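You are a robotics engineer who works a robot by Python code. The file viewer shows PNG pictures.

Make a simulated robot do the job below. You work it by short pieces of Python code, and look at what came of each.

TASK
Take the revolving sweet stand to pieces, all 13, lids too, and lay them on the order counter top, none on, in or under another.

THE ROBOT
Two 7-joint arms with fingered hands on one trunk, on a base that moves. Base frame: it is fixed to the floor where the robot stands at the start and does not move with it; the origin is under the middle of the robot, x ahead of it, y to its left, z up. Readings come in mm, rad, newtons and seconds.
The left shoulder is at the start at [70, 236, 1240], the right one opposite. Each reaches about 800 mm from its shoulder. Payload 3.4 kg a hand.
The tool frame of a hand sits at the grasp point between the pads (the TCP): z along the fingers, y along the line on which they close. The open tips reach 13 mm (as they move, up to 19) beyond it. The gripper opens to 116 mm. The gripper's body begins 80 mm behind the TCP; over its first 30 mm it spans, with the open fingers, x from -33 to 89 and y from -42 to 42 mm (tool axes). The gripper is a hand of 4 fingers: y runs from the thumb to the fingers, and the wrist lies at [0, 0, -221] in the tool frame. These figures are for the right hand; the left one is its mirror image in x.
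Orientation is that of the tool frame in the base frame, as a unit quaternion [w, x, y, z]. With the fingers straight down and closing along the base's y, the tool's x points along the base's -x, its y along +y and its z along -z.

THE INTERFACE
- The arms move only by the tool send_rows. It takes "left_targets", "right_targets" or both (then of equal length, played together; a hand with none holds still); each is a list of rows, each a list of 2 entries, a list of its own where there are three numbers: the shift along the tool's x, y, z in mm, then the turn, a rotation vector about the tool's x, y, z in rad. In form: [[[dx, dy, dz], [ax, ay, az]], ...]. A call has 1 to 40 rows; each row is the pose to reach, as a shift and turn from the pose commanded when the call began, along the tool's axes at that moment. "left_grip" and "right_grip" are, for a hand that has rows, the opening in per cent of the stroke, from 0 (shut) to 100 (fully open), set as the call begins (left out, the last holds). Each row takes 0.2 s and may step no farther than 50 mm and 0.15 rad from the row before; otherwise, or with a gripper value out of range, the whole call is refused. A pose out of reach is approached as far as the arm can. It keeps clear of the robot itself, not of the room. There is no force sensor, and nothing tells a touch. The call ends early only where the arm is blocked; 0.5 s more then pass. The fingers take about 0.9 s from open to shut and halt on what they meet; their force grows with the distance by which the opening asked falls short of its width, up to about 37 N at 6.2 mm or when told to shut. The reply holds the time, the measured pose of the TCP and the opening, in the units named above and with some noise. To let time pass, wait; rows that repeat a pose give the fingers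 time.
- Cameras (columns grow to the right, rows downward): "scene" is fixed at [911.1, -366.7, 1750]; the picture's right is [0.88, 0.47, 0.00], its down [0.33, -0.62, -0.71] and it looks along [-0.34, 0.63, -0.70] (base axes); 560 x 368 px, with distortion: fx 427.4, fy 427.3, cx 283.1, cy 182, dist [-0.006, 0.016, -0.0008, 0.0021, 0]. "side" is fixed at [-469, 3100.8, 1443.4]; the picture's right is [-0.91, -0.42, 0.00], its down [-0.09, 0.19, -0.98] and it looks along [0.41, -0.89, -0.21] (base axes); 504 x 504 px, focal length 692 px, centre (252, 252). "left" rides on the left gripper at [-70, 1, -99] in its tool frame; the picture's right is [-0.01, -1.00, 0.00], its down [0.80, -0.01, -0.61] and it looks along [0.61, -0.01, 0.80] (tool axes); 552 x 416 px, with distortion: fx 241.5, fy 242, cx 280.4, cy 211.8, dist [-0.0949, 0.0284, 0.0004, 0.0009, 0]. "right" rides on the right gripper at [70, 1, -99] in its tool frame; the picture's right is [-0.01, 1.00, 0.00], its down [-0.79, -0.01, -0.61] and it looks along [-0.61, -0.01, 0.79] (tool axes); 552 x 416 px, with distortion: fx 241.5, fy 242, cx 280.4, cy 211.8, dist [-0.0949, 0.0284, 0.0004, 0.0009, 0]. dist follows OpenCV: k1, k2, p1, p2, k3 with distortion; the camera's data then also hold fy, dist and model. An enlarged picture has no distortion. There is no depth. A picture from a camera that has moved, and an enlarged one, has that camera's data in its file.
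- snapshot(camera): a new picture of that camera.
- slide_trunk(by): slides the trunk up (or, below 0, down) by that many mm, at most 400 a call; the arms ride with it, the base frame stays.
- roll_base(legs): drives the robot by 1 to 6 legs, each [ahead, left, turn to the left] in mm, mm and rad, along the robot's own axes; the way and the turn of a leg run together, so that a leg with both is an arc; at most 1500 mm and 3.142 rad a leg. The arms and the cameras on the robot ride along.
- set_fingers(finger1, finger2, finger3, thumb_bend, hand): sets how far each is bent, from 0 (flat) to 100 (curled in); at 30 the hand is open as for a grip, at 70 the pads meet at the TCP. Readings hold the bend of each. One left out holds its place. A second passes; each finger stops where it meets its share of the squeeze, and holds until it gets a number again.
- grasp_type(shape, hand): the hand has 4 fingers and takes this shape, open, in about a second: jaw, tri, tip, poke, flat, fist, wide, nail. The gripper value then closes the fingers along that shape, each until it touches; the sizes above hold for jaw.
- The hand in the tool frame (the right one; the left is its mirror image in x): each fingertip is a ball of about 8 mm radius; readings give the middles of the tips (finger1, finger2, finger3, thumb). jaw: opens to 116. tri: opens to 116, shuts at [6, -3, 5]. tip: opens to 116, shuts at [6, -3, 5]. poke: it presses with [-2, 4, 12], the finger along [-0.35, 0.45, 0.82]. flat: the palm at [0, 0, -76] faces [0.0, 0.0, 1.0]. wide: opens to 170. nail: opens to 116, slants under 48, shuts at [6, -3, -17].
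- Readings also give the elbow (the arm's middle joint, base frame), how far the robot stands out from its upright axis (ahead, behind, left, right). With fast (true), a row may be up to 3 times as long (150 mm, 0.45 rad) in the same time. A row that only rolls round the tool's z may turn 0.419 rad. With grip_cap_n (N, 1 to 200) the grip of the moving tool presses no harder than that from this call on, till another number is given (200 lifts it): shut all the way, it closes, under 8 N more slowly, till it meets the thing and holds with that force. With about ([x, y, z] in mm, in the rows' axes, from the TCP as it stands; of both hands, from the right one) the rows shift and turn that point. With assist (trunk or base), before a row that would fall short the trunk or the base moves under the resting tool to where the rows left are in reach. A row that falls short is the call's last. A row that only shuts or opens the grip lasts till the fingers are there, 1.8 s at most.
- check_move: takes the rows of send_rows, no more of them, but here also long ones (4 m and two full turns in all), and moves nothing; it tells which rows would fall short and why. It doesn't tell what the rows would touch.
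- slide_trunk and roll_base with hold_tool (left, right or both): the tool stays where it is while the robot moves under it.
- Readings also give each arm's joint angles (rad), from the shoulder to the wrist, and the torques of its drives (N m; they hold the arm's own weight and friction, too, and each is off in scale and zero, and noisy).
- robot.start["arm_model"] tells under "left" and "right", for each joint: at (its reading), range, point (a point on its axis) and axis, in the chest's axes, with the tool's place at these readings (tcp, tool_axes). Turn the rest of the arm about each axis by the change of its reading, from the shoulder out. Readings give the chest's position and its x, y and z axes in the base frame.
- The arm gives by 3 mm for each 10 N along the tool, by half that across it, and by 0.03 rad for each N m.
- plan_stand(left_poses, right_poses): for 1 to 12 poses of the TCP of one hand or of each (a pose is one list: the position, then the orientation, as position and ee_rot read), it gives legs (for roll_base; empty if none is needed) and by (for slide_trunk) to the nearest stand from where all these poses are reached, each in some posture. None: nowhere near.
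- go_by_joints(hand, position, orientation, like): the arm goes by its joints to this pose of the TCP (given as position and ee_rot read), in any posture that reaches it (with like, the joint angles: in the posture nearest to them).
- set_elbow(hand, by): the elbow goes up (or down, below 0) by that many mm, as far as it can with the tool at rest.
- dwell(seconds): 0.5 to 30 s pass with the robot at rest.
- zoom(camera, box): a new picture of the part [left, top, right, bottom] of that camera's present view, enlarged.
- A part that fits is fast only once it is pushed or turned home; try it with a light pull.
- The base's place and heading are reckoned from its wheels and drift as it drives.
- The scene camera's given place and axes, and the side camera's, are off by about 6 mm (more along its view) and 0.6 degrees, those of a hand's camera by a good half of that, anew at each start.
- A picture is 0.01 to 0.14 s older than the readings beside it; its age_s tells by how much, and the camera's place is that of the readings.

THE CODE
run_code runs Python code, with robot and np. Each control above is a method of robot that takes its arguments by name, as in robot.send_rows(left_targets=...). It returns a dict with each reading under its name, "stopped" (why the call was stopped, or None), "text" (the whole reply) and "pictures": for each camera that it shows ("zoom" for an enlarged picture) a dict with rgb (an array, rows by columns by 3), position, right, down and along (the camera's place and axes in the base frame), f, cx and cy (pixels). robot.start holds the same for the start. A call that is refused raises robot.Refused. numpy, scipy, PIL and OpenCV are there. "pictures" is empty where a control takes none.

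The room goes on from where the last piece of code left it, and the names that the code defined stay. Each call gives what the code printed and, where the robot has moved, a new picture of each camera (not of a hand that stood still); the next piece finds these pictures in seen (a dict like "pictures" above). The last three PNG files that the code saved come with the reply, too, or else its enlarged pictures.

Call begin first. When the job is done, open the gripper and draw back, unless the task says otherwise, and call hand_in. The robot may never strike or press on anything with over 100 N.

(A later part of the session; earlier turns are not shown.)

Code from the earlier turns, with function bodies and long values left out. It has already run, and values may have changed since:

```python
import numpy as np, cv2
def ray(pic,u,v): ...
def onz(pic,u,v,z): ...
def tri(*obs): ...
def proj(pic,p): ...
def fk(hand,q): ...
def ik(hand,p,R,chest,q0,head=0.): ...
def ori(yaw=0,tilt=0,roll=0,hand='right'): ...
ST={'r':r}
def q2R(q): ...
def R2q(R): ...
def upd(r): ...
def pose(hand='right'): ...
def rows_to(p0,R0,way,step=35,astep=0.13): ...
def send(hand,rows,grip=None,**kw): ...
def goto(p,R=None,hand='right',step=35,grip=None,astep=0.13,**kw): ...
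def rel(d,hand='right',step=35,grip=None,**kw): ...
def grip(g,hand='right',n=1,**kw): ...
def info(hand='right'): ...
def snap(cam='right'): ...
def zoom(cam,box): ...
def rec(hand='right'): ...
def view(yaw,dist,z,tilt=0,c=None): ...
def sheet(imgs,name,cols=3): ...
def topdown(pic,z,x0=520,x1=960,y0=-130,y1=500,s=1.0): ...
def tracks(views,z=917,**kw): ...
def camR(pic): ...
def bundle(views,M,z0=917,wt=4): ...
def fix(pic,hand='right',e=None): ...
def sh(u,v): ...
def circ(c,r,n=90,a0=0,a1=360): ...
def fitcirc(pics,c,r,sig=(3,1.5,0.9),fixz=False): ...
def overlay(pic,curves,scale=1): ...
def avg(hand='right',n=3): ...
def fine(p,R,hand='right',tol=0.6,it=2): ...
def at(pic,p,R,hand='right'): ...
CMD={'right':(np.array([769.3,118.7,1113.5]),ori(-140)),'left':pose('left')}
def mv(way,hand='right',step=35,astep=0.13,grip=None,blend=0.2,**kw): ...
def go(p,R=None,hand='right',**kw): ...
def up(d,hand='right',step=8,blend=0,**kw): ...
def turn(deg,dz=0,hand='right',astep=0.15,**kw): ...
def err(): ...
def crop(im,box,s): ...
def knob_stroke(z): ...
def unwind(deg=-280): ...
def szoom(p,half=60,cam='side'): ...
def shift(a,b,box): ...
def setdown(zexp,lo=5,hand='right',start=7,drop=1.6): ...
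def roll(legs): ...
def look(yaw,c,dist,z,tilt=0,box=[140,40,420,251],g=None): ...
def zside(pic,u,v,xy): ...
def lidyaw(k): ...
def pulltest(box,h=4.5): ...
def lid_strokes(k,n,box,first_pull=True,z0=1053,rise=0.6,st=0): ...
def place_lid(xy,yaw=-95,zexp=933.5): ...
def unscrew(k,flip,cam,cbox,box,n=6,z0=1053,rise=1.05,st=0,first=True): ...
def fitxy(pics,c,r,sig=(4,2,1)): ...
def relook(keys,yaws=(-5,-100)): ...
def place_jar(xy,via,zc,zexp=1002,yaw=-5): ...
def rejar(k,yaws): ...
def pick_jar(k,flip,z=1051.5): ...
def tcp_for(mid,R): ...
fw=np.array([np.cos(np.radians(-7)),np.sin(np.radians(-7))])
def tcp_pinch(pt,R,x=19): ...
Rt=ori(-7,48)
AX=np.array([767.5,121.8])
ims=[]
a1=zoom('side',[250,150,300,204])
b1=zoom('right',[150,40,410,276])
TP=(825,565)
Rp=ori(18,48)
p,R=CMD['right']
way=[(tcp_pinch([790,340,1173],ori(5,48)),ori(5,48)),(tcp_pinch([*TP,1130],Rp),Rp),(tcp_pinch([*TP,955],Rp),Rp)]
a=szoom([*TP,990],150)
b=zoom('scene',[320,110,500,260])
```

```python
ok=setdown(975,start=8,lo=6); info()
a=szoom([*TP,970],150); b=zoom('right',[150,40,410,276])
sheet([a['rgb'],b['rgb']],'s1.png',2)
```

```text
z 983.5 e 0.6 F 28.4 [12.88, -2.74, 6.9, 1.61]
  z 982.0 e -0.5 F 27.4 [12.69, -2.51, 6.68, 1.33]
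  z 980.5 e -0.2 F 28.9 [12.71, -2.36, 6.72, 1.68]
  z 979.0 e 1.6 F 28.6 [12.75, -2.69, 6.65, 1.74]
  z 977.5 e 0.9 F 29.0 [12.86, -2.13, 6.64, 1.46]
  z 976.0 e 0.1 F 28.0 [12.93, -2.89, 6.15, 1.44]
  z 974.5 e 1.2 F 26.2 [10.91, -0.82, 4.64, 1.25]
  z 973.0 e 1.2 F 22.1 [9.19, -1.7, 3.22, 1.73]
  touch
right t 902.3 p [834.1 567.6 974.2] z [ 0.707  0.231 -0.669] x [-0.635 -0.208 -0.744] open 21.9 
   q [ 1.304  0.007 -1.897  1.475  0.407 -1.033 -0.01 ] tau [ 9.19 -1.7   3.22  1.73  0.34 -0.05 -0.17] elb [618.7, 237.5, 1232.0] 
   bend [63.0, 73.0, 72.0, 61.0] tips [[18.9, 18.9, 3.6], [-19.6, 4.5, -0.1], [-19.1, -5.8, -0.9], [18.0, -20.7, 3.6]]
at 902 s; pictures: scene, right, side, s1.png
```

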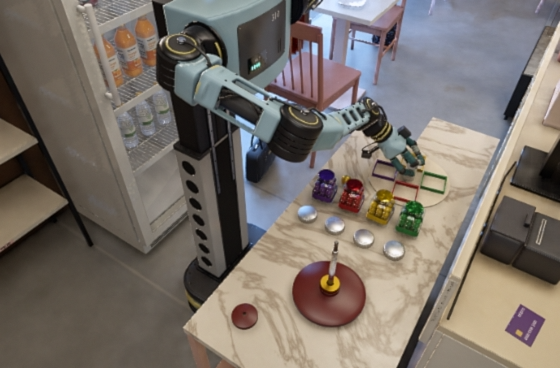

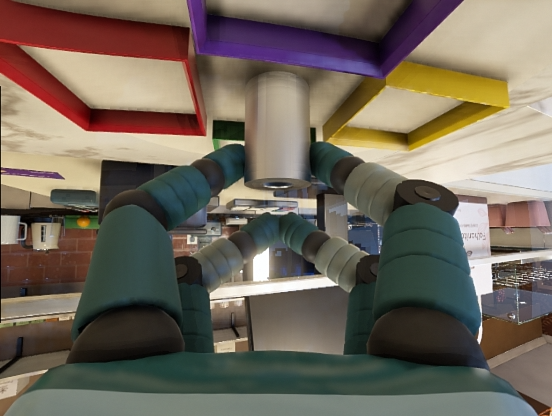

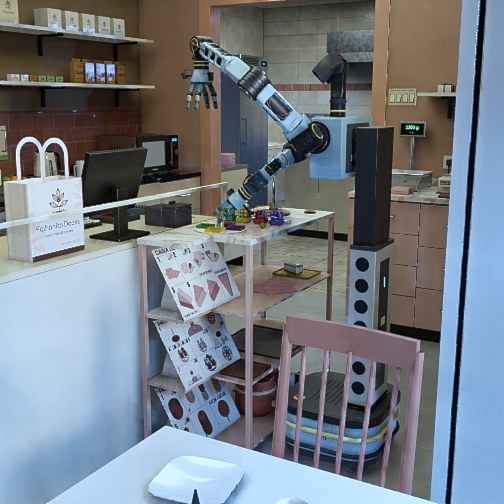

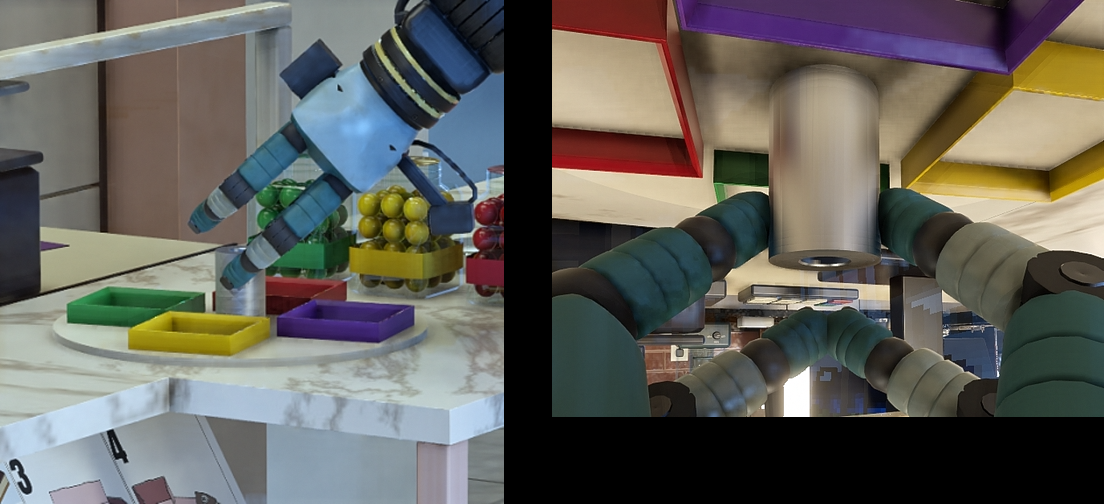

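```python
up(2,step=2)
for g in (22,29,38): grip(g,n=2)
up(45,step=8); up(130,step=30)
a=szoom([*TP,970],150)
go([760,350,1190],ori(0,10)); 
W=[look(-7,AX,40,1170,g=100),look(-90,AX,40,1170),look(65,AX,40,1170),look(-7,AX,120,1070,tilt=15)]
h=fitcirc(W,[*AX,968],19.5,sig=(3,1.5,0.9)); print('bush',h)
t=fitcirc(W,[*AX,935],79,sig=(3,1.5,0.9)); print('base',t)
s=fitcirc(W,[*h[:2],1109],3.3,sig=(1.5,0.9)); print('stub',s)
cv=[circ(h[:3],h[3],30),circ(t[:3],t[3],100),circ(s[:3],s[3],10)]
go(tcp_pinch([*(AX-60*fw),1000],Rt),Rt,astep=0.1); 
b=zoom('right',[180,0,380,150])
sheet([overlay(w,cv) for w in W]+[a['rgb'],b['rgb']],'s1.png',3)
```

```text
bush [768.116 121.089 968.562  20.116]
base [768.423 121.457 935.939  80.182]
stub [ 768.263  121.765 1110.124    3.184]
at 928 s; pictures: scene, right, side, s1.png
```

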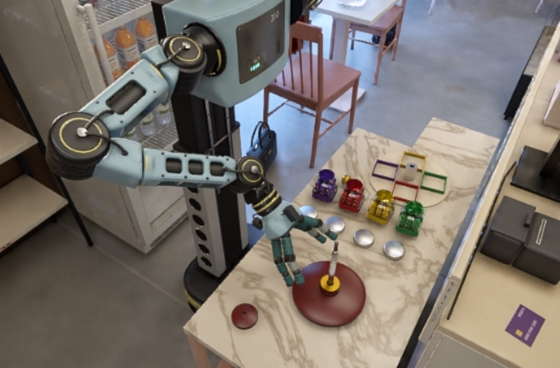

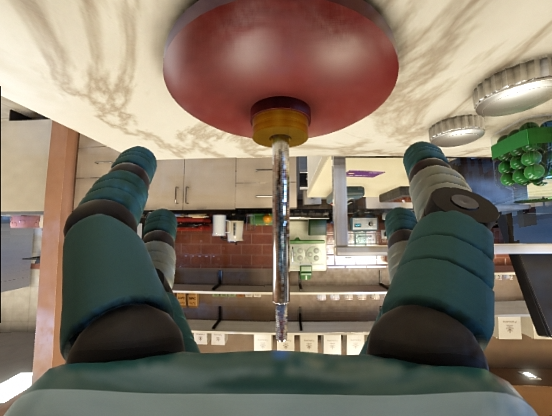

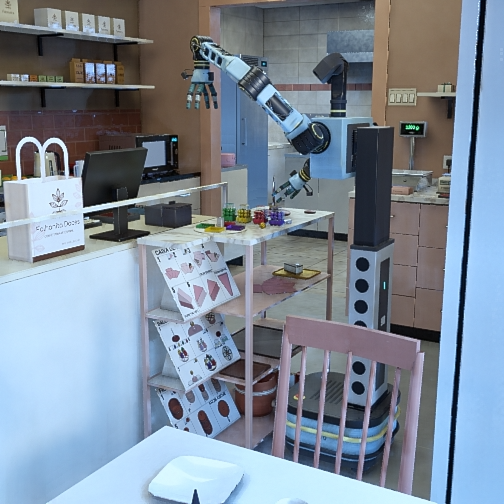

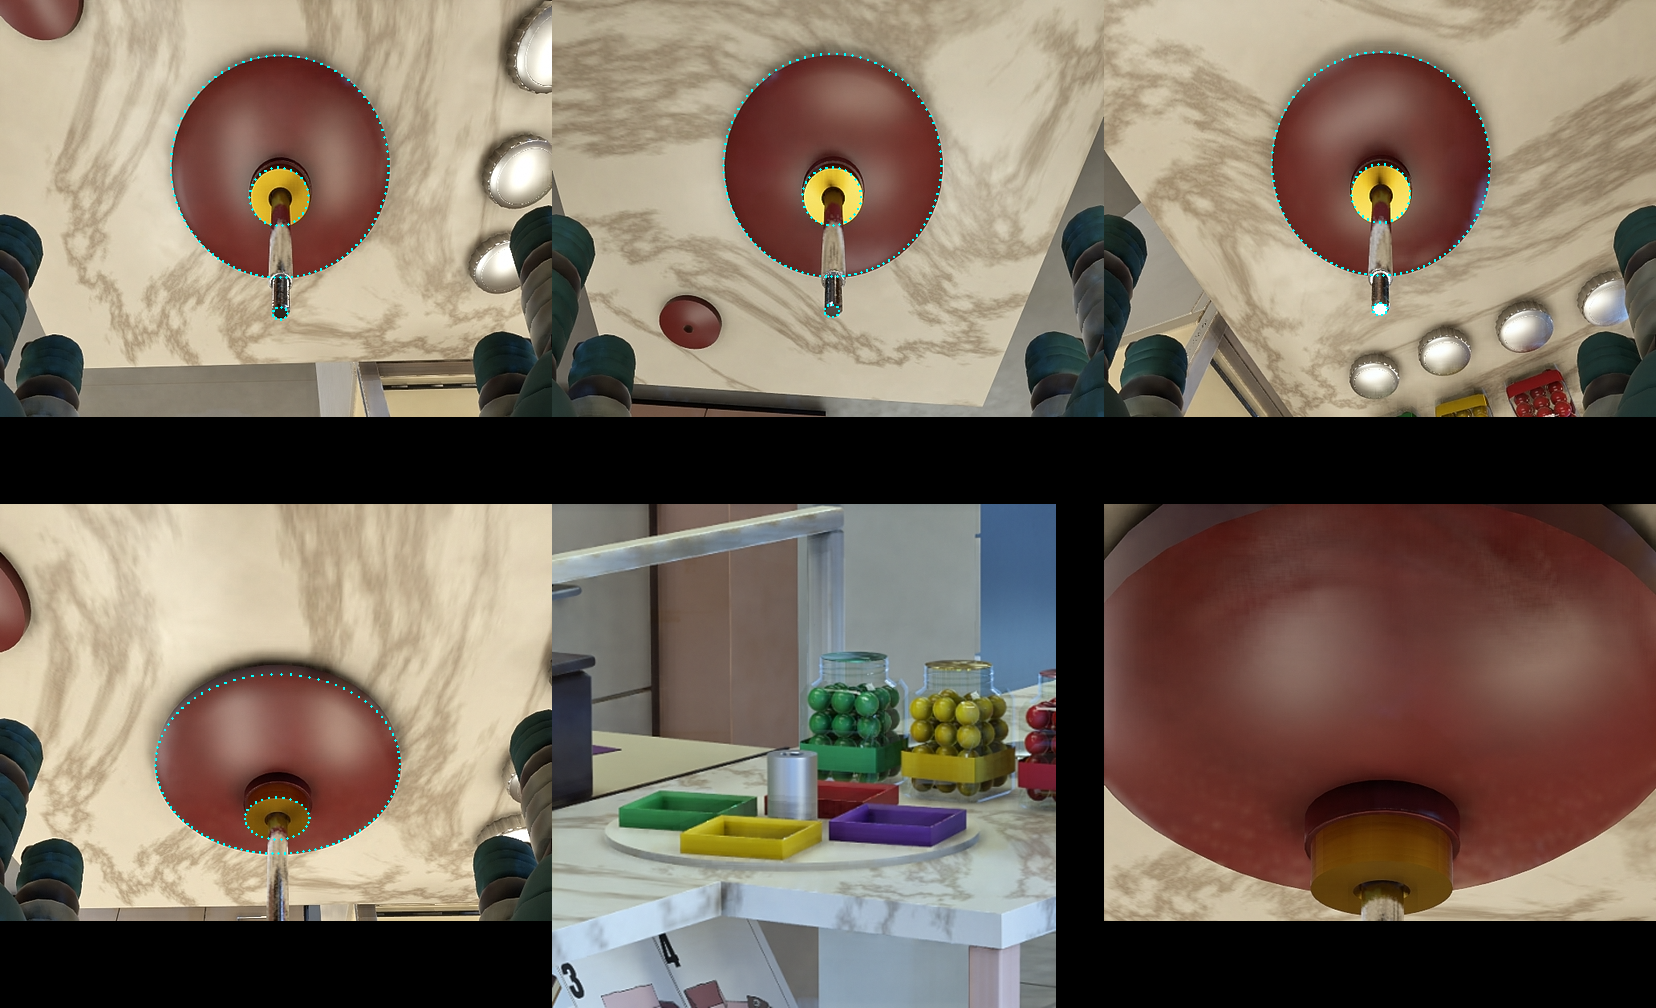

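```python
AX=np.array([768.2,121.3])
go(tcp_pinch([*AX,995],Rt),Rt,step=12,grip=48); err()
go(tcp_pinch([*AX,975],Rt),Rt,step=8); err()
a0=zoom('side',[250,165,302,217])
go(tcp_pinch([*AX,963.5],Rt),Rt,step=5); err(); info()
b1=zoom('right',[170,90,390,256]); c=zoom('scene',[295,240,365,320]); a=zoom('side',[250,165,302,217])
p,R=CMD['right']
tips=[p+R@np.array(t) for t in ST['r']['right_fingertips']]
sheet([a['rgb'],overlay(at(b1,p,R),[circ([*AX,967],20,40),circ([*AX,955],22,40),np.array(tips)]),c['rgb']],'s1.png',3)
```

```text
err [0.179 0.769 0.07 ] [-0.004  0.     0.002]
   err [ 0.479 -1.031  0.17 ] [-0.004 -0.002  0.002]
   err [-1.121  0.869  1.67 ] [-0.004  0.     0.002]
right t 931.5 p [776.6 121.  982.1] z [ 0.738 -0.091 -0.669] x [-0.665  0.077 -0.743] open 55.4 
   q [ 1.018  1.36  -1.621  2.131  0.178 -0.801 -0.101] tau [ 6.48  2.58  4.78  2.13 -0.56  0.18 -0.11] elb [402.0, -27.0, 1268.2] 
   bend [51.0, 51.0, 51.0, 51.0] tips [[19.6, 36.0, 5.6], [-19.1, 36.2, 5.8], [-19.1, -36.7, 5.5], [18.5, -36.1, 4.9]]
at 931 s; pictures: scene, right, side, s1.png
```

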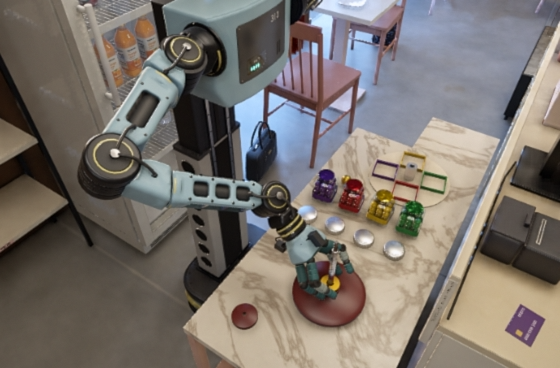

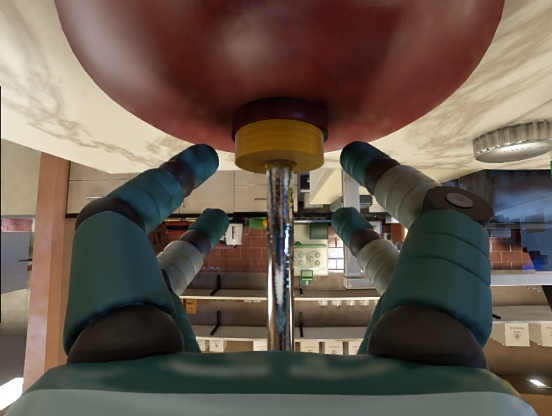

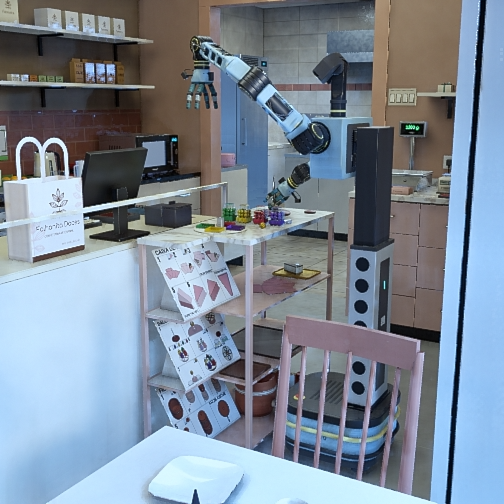

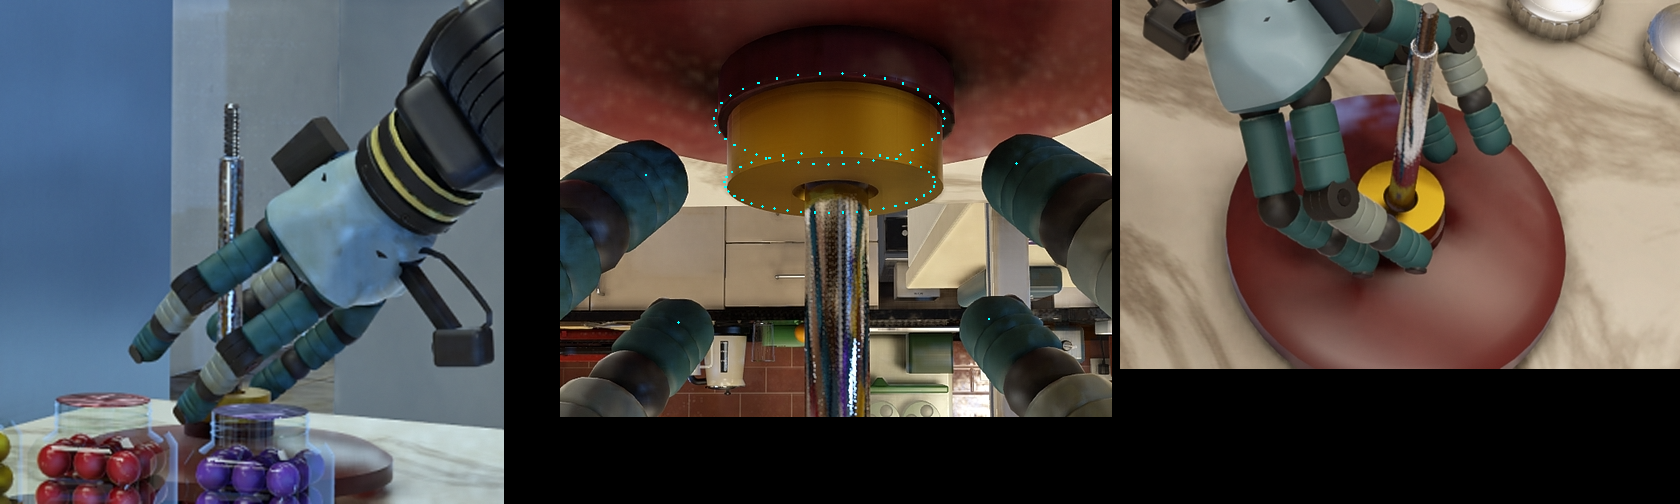

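```python
up(-0.7,step=2)
for g in (36,30,25,20):
    grip(g,n=2,grip_cap_n=16); r=ST['r']; print(g,r['right_opening'],r['right_fingertips'],r['right_joint torques'])
    if abs(r['right_joint torques'][5])>1.3: break
b0=zoom('right',[170,90,390,256])
up(8,step=2); err(); info()
b1=zoom('right',[170,90,390,256])
if abs(ST['err'][0][2])<3.2: up(17,step=3); err(); info()
b2=zoom('right',[170,90,390,256]); a=zoom('side',[255,183,291,219])
sheet([b0['rgb'],b1['rgb'],b2['rgb'],a['rgb']],'s1.png',2)
```

```text
36 41.5 [[18.5, 29.1, 4.3], [-20.0, 29.4, 5.0], [-19.3, -28.8, 4.9], [17.6, -29.3, 5.5]] [6.88, 2.95, 4.76, 1.97, -0.51, 0.14, -0.11]
30 33.2 [[19.2, 25.9, 5.4], [-18.8, 16.5, 3.1], [-18.7, -16.1, 2.7], [17.7, -26.0, 4.5]] [6.78, 2.44, 4.61, 1.83, -0.53, 0.07, -0.11]
25 29.4 [[18.8, 25.2, 4.8], [-19.0, 9.8, 1.5], [-19.1, -10.9, 0.8], [17.8, -24.9, 4.7]] [6.91, 3.17, 4.4, 2.51, -0.38, 0.17, -0.14]
20 27.4 [[18.8, 25.2, 4.8], [-19.3, 6.8, -1.0], [-19.5, -6.1, -1.1], [18.1, -24.1, 3.8]] [6.53, 3.26, 4.58, 2.25, -0.37, 0.22, -0.11]
   err [-0.897 -0.605 -0.964] [-0.004 -0.002 -0.001]
right t 938.1 p [776.6 119.7 987.1] z [ 0.739 -0.094 -0.667] x [-0.662  0.078 -0.745] open 26.9 
   q [ 1.026  1.37  -1.613  2.147  0.201 -0.808 -0.119] tau [ 7.68  3.34  5.45  2.43 -0.56  0.09 -0.17] elb [397.9, -31.9, 1266.6] 
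   bend [58.0, 72.0, 72.0, 59.0] tips [[18.8, 25.2, 4.8], [-19.3, 6.8, -1.0], [-19.2, -5.3, 0.6], [18.5, -24.2, 4.7]]
   err [ 0.603 -1.105 -1.364] [-0.004 -0.002 -0.001]
right t 939.8 p [ 778.1  119.2 1003.7] z [ 0.739 -0.094 -0.667] x [-0.662  0.078 -0.745] open 26.8 
   q [ 1.054  1.396 -1.592  2.18   0.264 -0.824 -0.168] tau [ 7.42  3.05  5.59  2.56 -0.58  0.17 -0.17] elb [391.7, -35.2, 1273.9] 
   bend [58.0, 72.0, 72.0, 59.0] tips [[18.8, 25.2, 4.8], [-19.3, 6.8, -1.0], [-19.2, -5.3, 0.6], [18.5, -24.2, 4.7]]
at 940 s; pictures: scene, right, side, s1.png
```

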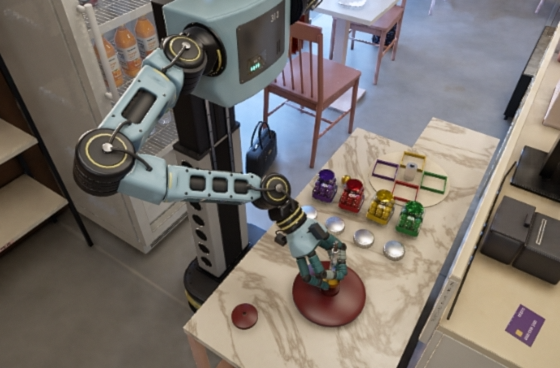

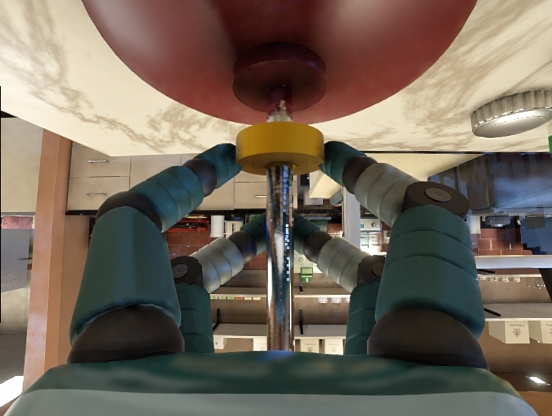

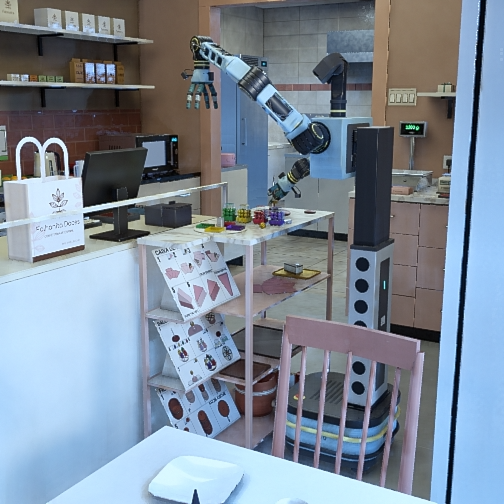

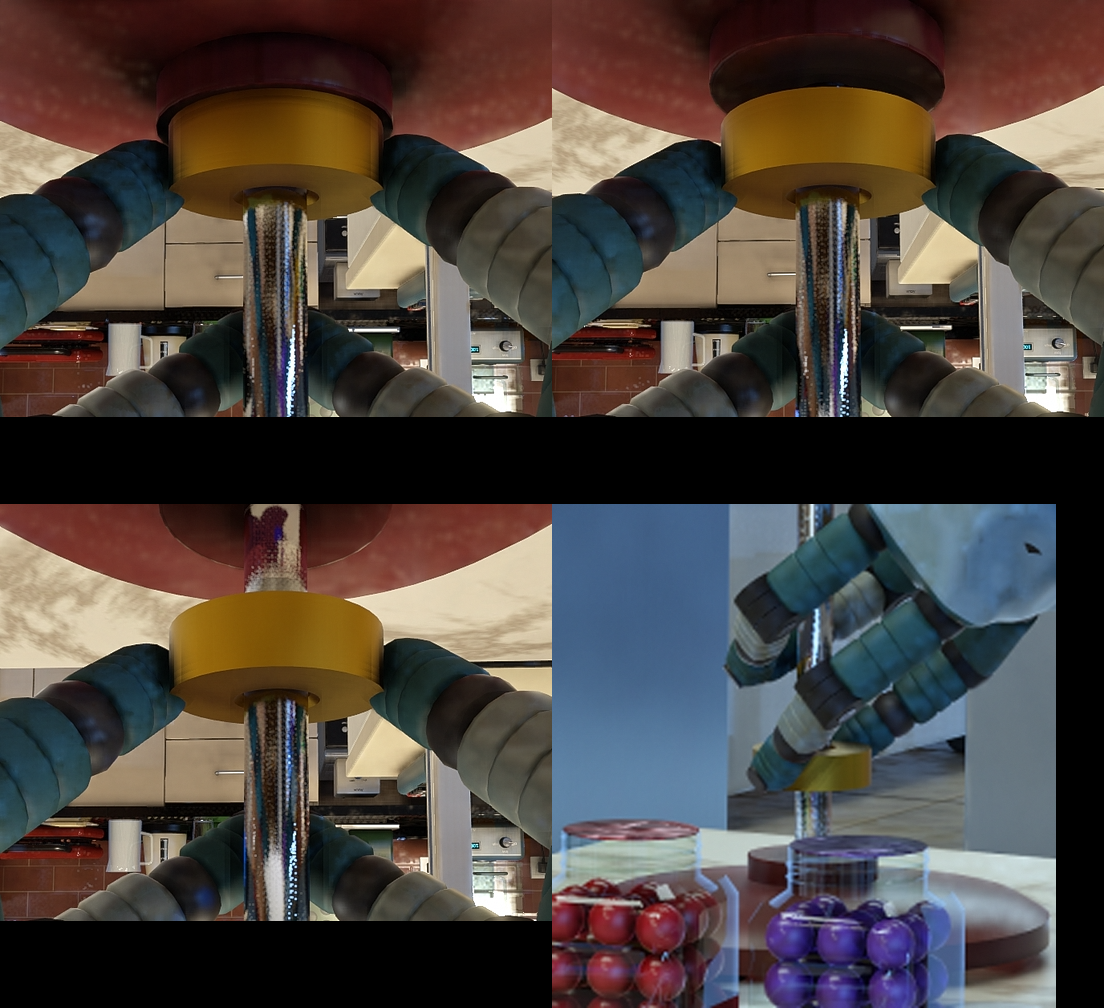

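```python
ims=[]
for k in range(4):
    r=up(40,step=4.5); e=ST['err'][0]; print(k,e,r['right_joint torques'],r['right_opening'],r['right_fingertips'][0],r['right_fingertips'][3])
    ims.append(zoom('right',[170,60,390,226])['rgb'])
    if abs(e[2])>3.2 or r['right_joint torques'][0]>10 or r['stopped']: break
sheet(ims+[zoom('side',[255,160,295,200])['rgb']],'s1.png',3)
BP=(648,165); Rb=ori(25,48); p,R=CMD['right']
way=[(tcp_pinch([690,150,1145],ori(10,48)),ori(10,48)),(tcp_pinch([*BP,1020],Rb),Rb),(tcp_pinch([*BP,928],Rb),Rb)]
print(robot.check_move(right_targets=rows_to(p,R,way,step=30))['text'])
```

```text
0 [ 0.703  0.195 -1.664] [7.66, 2.14, 5.53, 1.82, -0.55, 0.18, -0.17] 26.8 [18.8, 25.2, 4.8] [18.5, -24.2, 4.7]
1 [ 0.403 -0.705 -0.564] [7.18, 2.37, 5.65, 1.55, -0.62, 0.28, -0.17] 26.8 [18.8, 25.2, 4.8] [18.5, -24.2, 4.7]
2 [-0.697 -0.505 -1.664] [7.07, 2.13, 5.71, 1.17, -0.62, 0.41, -0.15] 26.8 [18.8, 25.2, 4.8] [18.5, -24.2, 4.7]
3 [-1.497 -0.605 -0.964] [6.95, 1.21, 5.74, 0.11, -0.64, 0.46, -0.12] 26.8 [18.8, 25.2, 4.8] [18.5, -24.2, 4.7]
right hand would fall short: row 3, 4, 5, 6, 7, 8 (row 3: joint 4 at its end (1 is at the shoulder); short by 29.0 mm and 0.105 rad; another posture of the arm reaches the last pose; with assist the robot looks for a place from which the rows are in reach)
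right fingertips at the last pose, as now bent (base frame): [[638.0, 188.0, 927.0], [665.0, 179.0, 959.0], [671.0, 169.0, 958.0], [659.0, 144.0, 927.0]]
at 948 s; pictures: scene, right, side, s1.png
```

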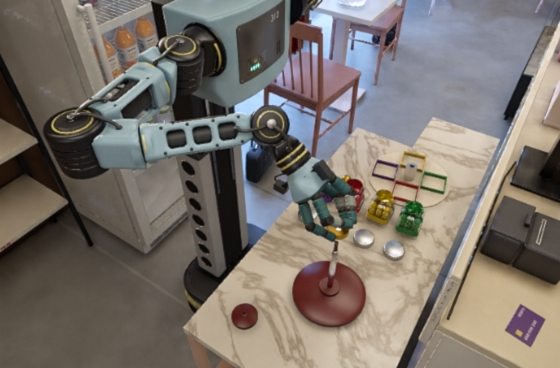

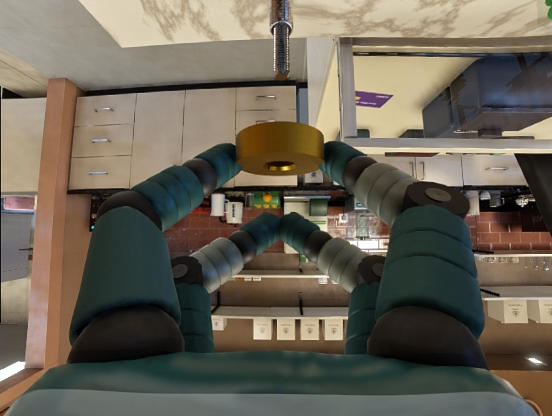

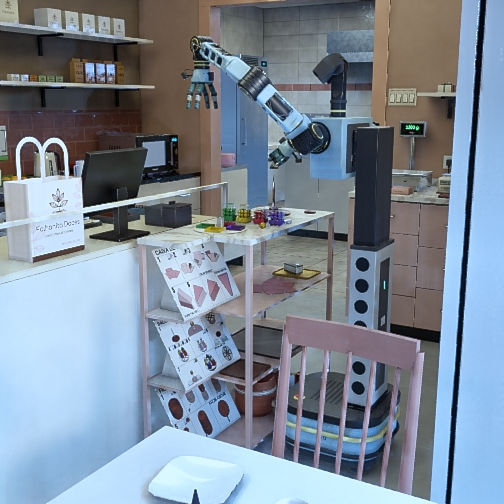

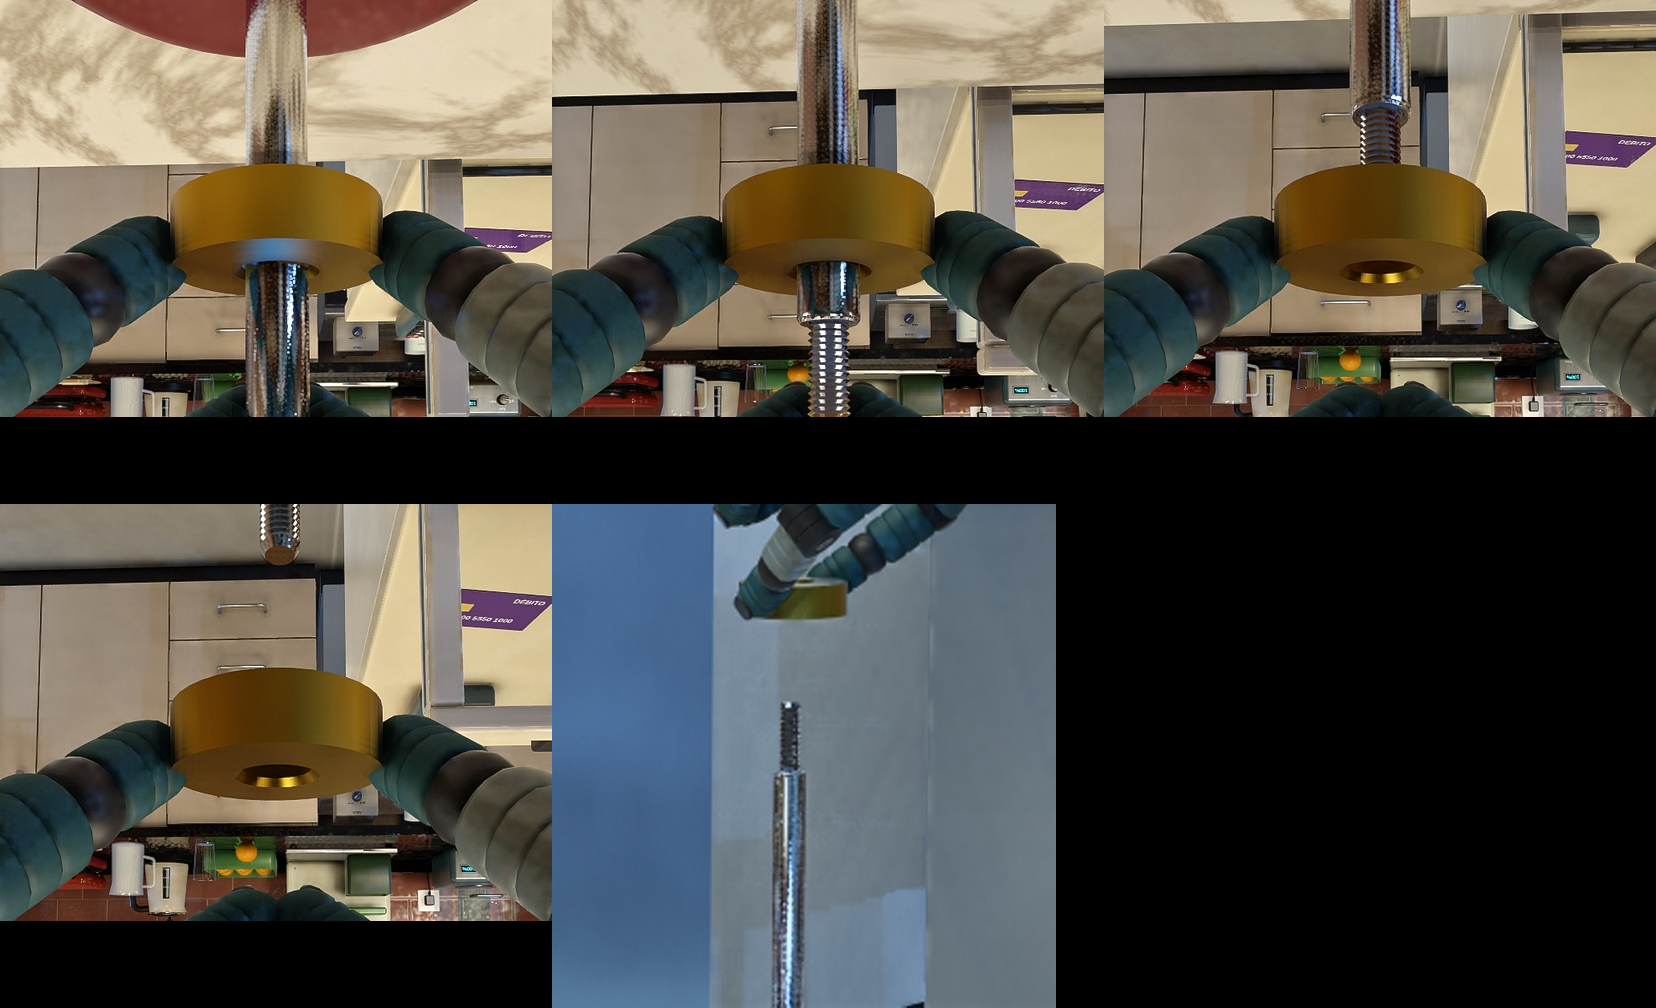

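```python
BP=(790,-22); Rb=ori(-30,48); p,R=CMD['right']
way=[(tcp_pinch([785,10,1160],ori(-15,48)),ori(-15,48)),(tcp_pinch([*BP,1100],Rb),Rb),(tcp_pinch([*BP,960],Rb),Rb)]
txt=robot.check_move(right_targets=rows_to(p,R,way+[(tcp_pinch([*BP,926],Rb),Rb)],step=30))['text']; print(txt)
if txt.startswith('every'):
    mv(way,step=15,astep=0.05); err(); info()
    sheet([zoom('right',[120,0,440,240])['rgb'],zoom('scene',[220,240,400,368])['rgb'],szoom([*BP,970],120)['rgb']],'s1.png',3)
```

```text
every row is in reach
right fingertips at the last pose, as now bent (base frame): [[803.0, -1.0, 925.0], [812.0, -28.0, 957.0], [806.0, -39.0, 956.0], [779.0, -44.0, 925.0]]
   err [ 0.193 -0.504 -0.53 ] [-0.001 -0.    -0.002]
right t 953.9 p [798.5 -27.3 976.4] z [ 0.643 -0.373 -0.669] x [-0.579  0.335 -0.744] open 26.8 
   q [ 1.009  1.365 -1.548  1.829  0.311 -0.815  0.002] tau [ 7.91  4.3   5.74  1.47 -0.6   0.   -0.16] elb [399.1, -31.7, 1269.4] 
   bend [58.0, 72.0, 72.0, 59.0] tips [[18.8, 25.2, 4.8], [-19.3, 6.8, -1.0], [-19.2, -5.3, 0.6], [18.5, -24.2, 4.7]]
at 954 s; pictures: scene, right, side, s1.png
```

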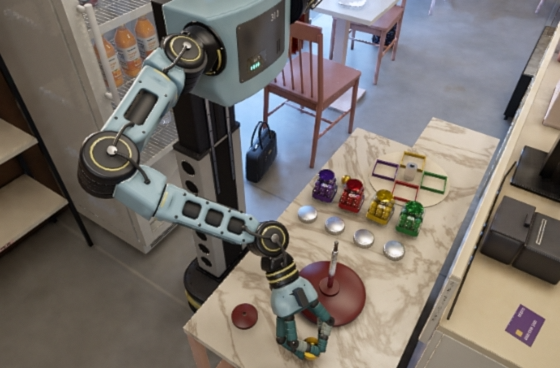

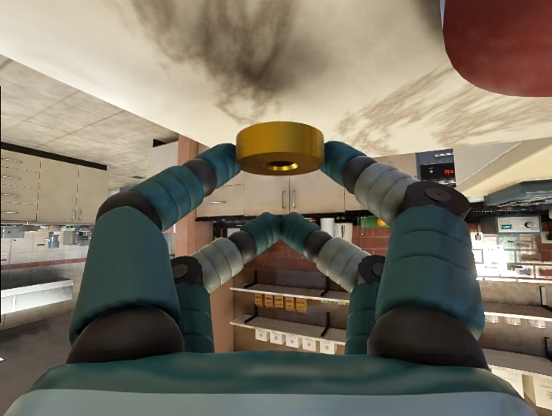

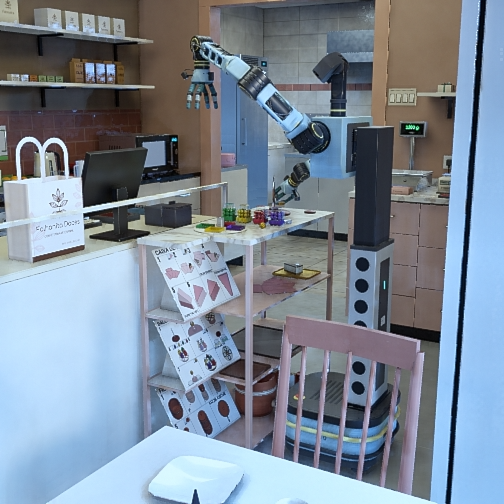

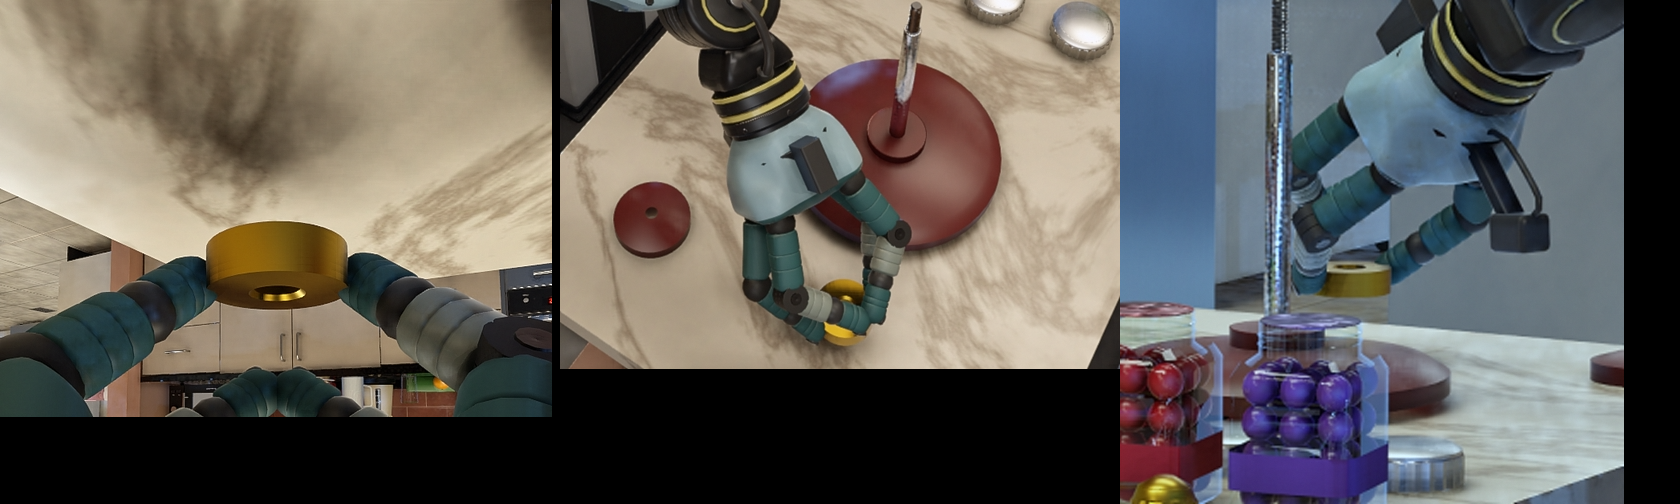

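```python
ok=setdown(946.5,start=7,lo=4); info()
b=zoom('right',[120,0,440,240])
if ok:
    up(1.8,step=2)
    for g in (27,35,44): grip(g,n=2)
    b1=zoom('right',[120,0,440,240])
    up(30,step=8); up(110,step=25)
    sheet([b['rgb'],b1['rgb'],zoom('scene',[220,240,400,368])['rgb']],'s1.png',3)
```

```text
z 954.0 e -1.8 F 22.4 [7.97, 3.88, 5.55, 1.2]
  z 952.5 e -1.0 F 21.4 [7.79, 3.66, 5.44, 1.11]
  z 951.0 e -1.3 F 22.6 [8.17, 4.08, 5.6, 1.0]
  z 949.5 e -1.6 F 22.1 [7.81, 3.92, 5.49, 1.08]
  z 948.0 e 0.3 F 23.1 [7.9, 3.81, 5.4, 1.53]
  z 946.5 e -0.1 F 19.8 [6.65, 3.51, 4.33, 1.2]
  z 945.0 e 1.3 F 18.2 [5.46, 3.66, 3.53, 1.04]
  touch
right t 958.4 p [798.4 -26.4 946.3] z [ 0.643 -0.372 -0.669] x [-0.578  0.337 -0.743] open 26.8 
   q [ 0.953  1.309 -1.559  1.756  0.23  -0.78   0.079] tau [ 5.46  3.66  3.53  1.04 -0.13  0.21 -0.17] elb [407.7, -25.7, 1259.9] 
   bend [58.0, 72.0, 72.0, 59.0] tips [[18.8, 25.2, 4.8], [-19.3, 6.8, -1.0], [-19.2, -5.3, 0.6], [18.5, -24.2, 4.7]]
at 966 s; pictures: scene, right, side, s1.png
```

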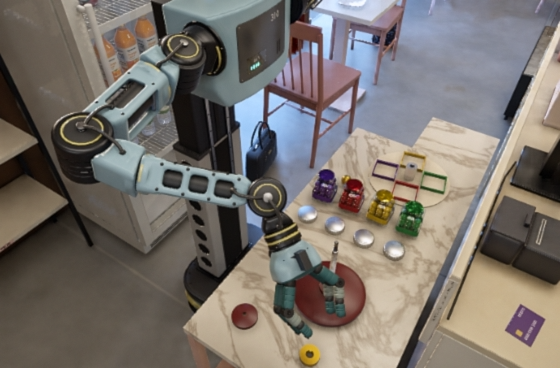

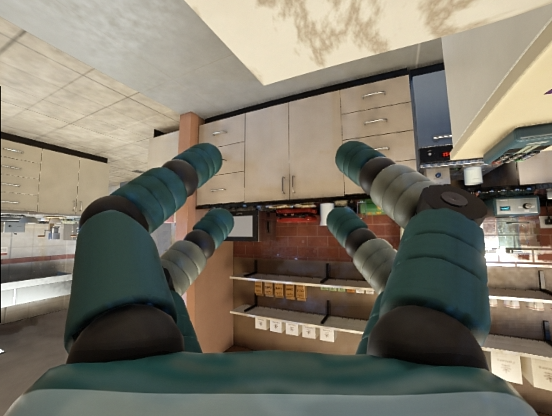

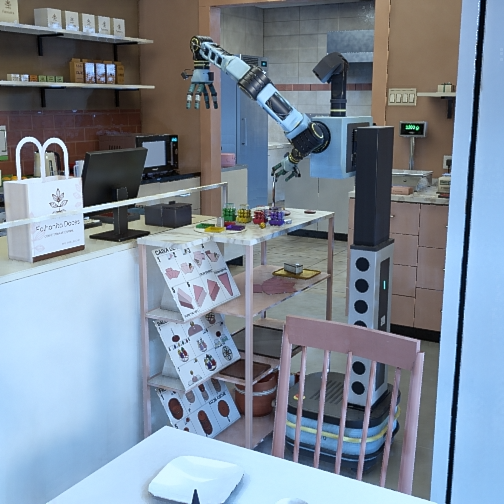

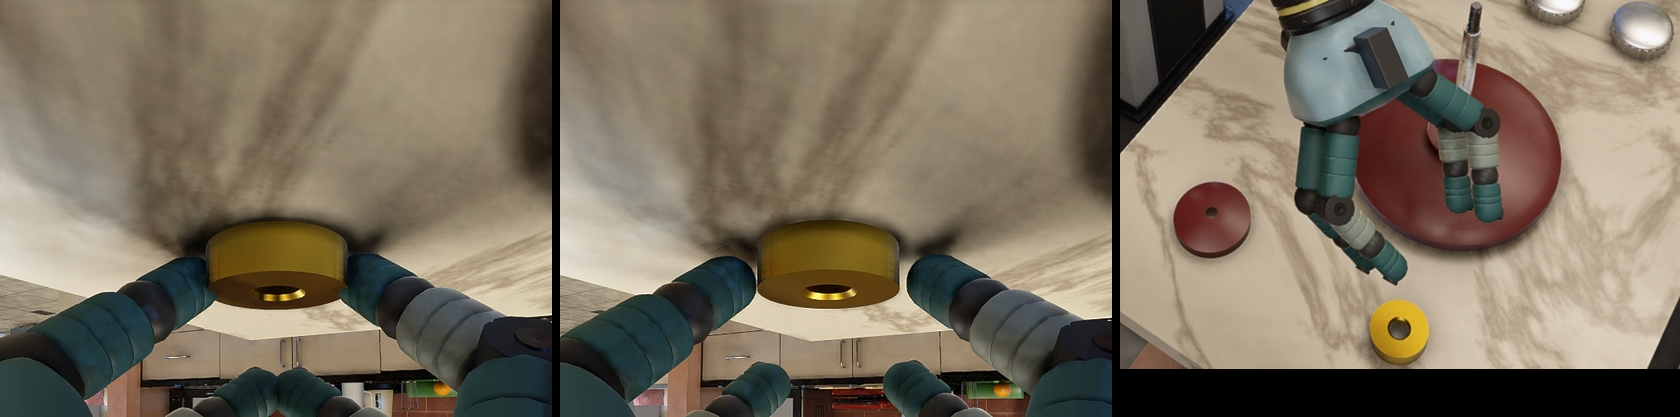

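```python
up(130,step=30)
go([720,60,1250],ori(-5,0),grip=100)
o1=look(-5,(740,90),20,1240,tilt=-12,box=[110,0,450,256])
o2=look(-5,(720,370),0,1240,tilt=-12,box=[110,0,450,256])
o3=look(10,(730,500),0,1240,tilt=-5,box=[110,0,450,256])
go([640,250,1290],ori(-5,0)); upd(robot.dwell(seconds=3)); info(); info('left')
sheet([o1['rgb'],o2['rgb'],o3['rgb'],zoom('scene',[180,110,500,368])['rgb'],zoom('side',[180,175,340,260])['rgb']],'s1.png',3)
```

```text
right t 981.5 p [ 640.3  248.6 1288.4] z [-0.002  0.    -1.   ] x [-0.997  0.082  0.002] open 115.9 
   q [ 2.161  0.99  -1.543  2.061  2.115 -1.862 -0.424] tau [ 8.16 -2.77  4.28 -2.   -0.01  0.03 -0.12] elb [479.0, 13.2, 1412.7] 
   bend [30.0, 30.0, 30.0, 28.0] tips [[19.0, 66.0, 5.3], [-19.4, 65.0, 5.1], [-19.7, -65.8, 4.9], [18.6, -65.9, 4.6]]
left t 981.5 p [ 811.   738.5 1425.6] z [ 0.  0. -1.] x [-0.996  0.092  0.   ] open 116.1 
   q [-0.583  2.543  0.972  1.023  2.222 -2.009  1.899] tau [ 8.8   2.94  4.31 -2.14 -0.1   0.11  0.  ] elb [552.1, 828.1, 1504.0] 
   bend [30.0, 30.0, 30.0, 30.0] tips [[-20.1, 66.3, 5.5], [18.9, 65.9, 5.5], [19.1, -65.9, 4.5], [-19.7, -66.1, 5.5]]
at 982 s; pictures: scene, right, side, s1.png
```

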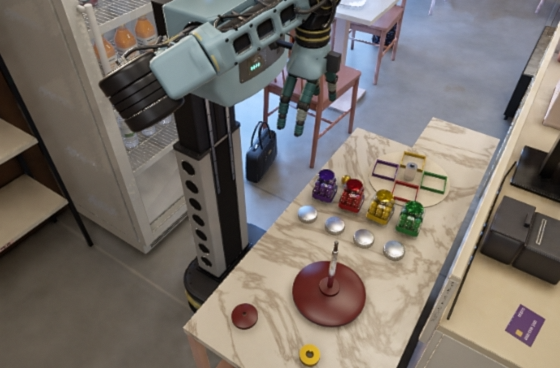

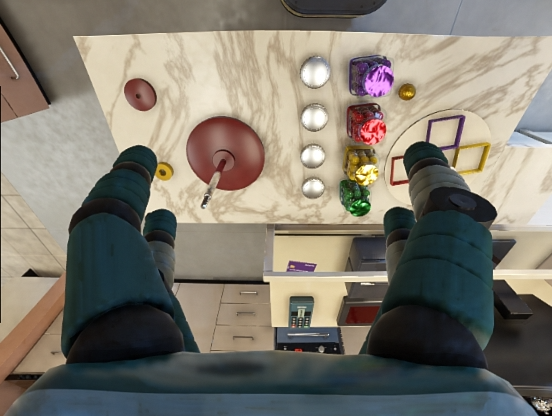

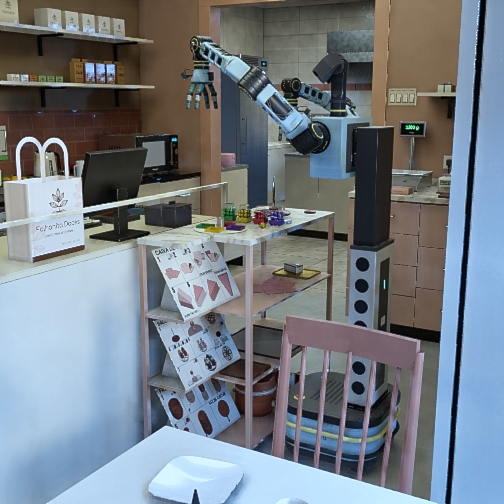

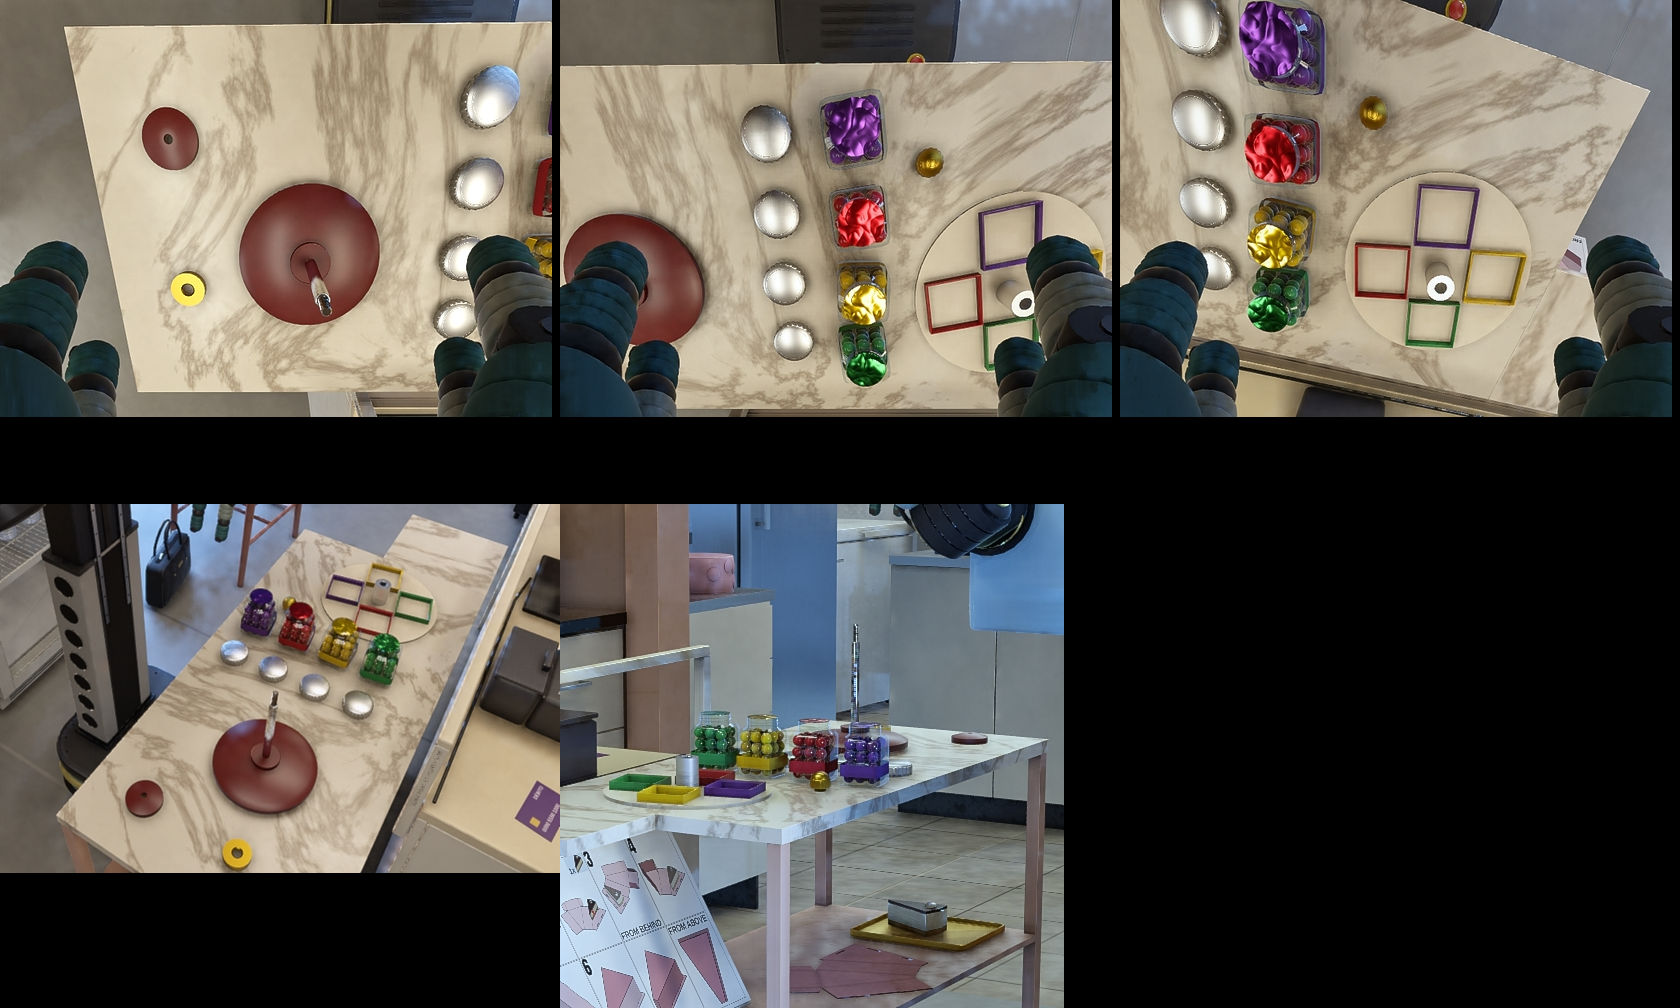

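Request:
hand_in()

```text
Handed in.
```

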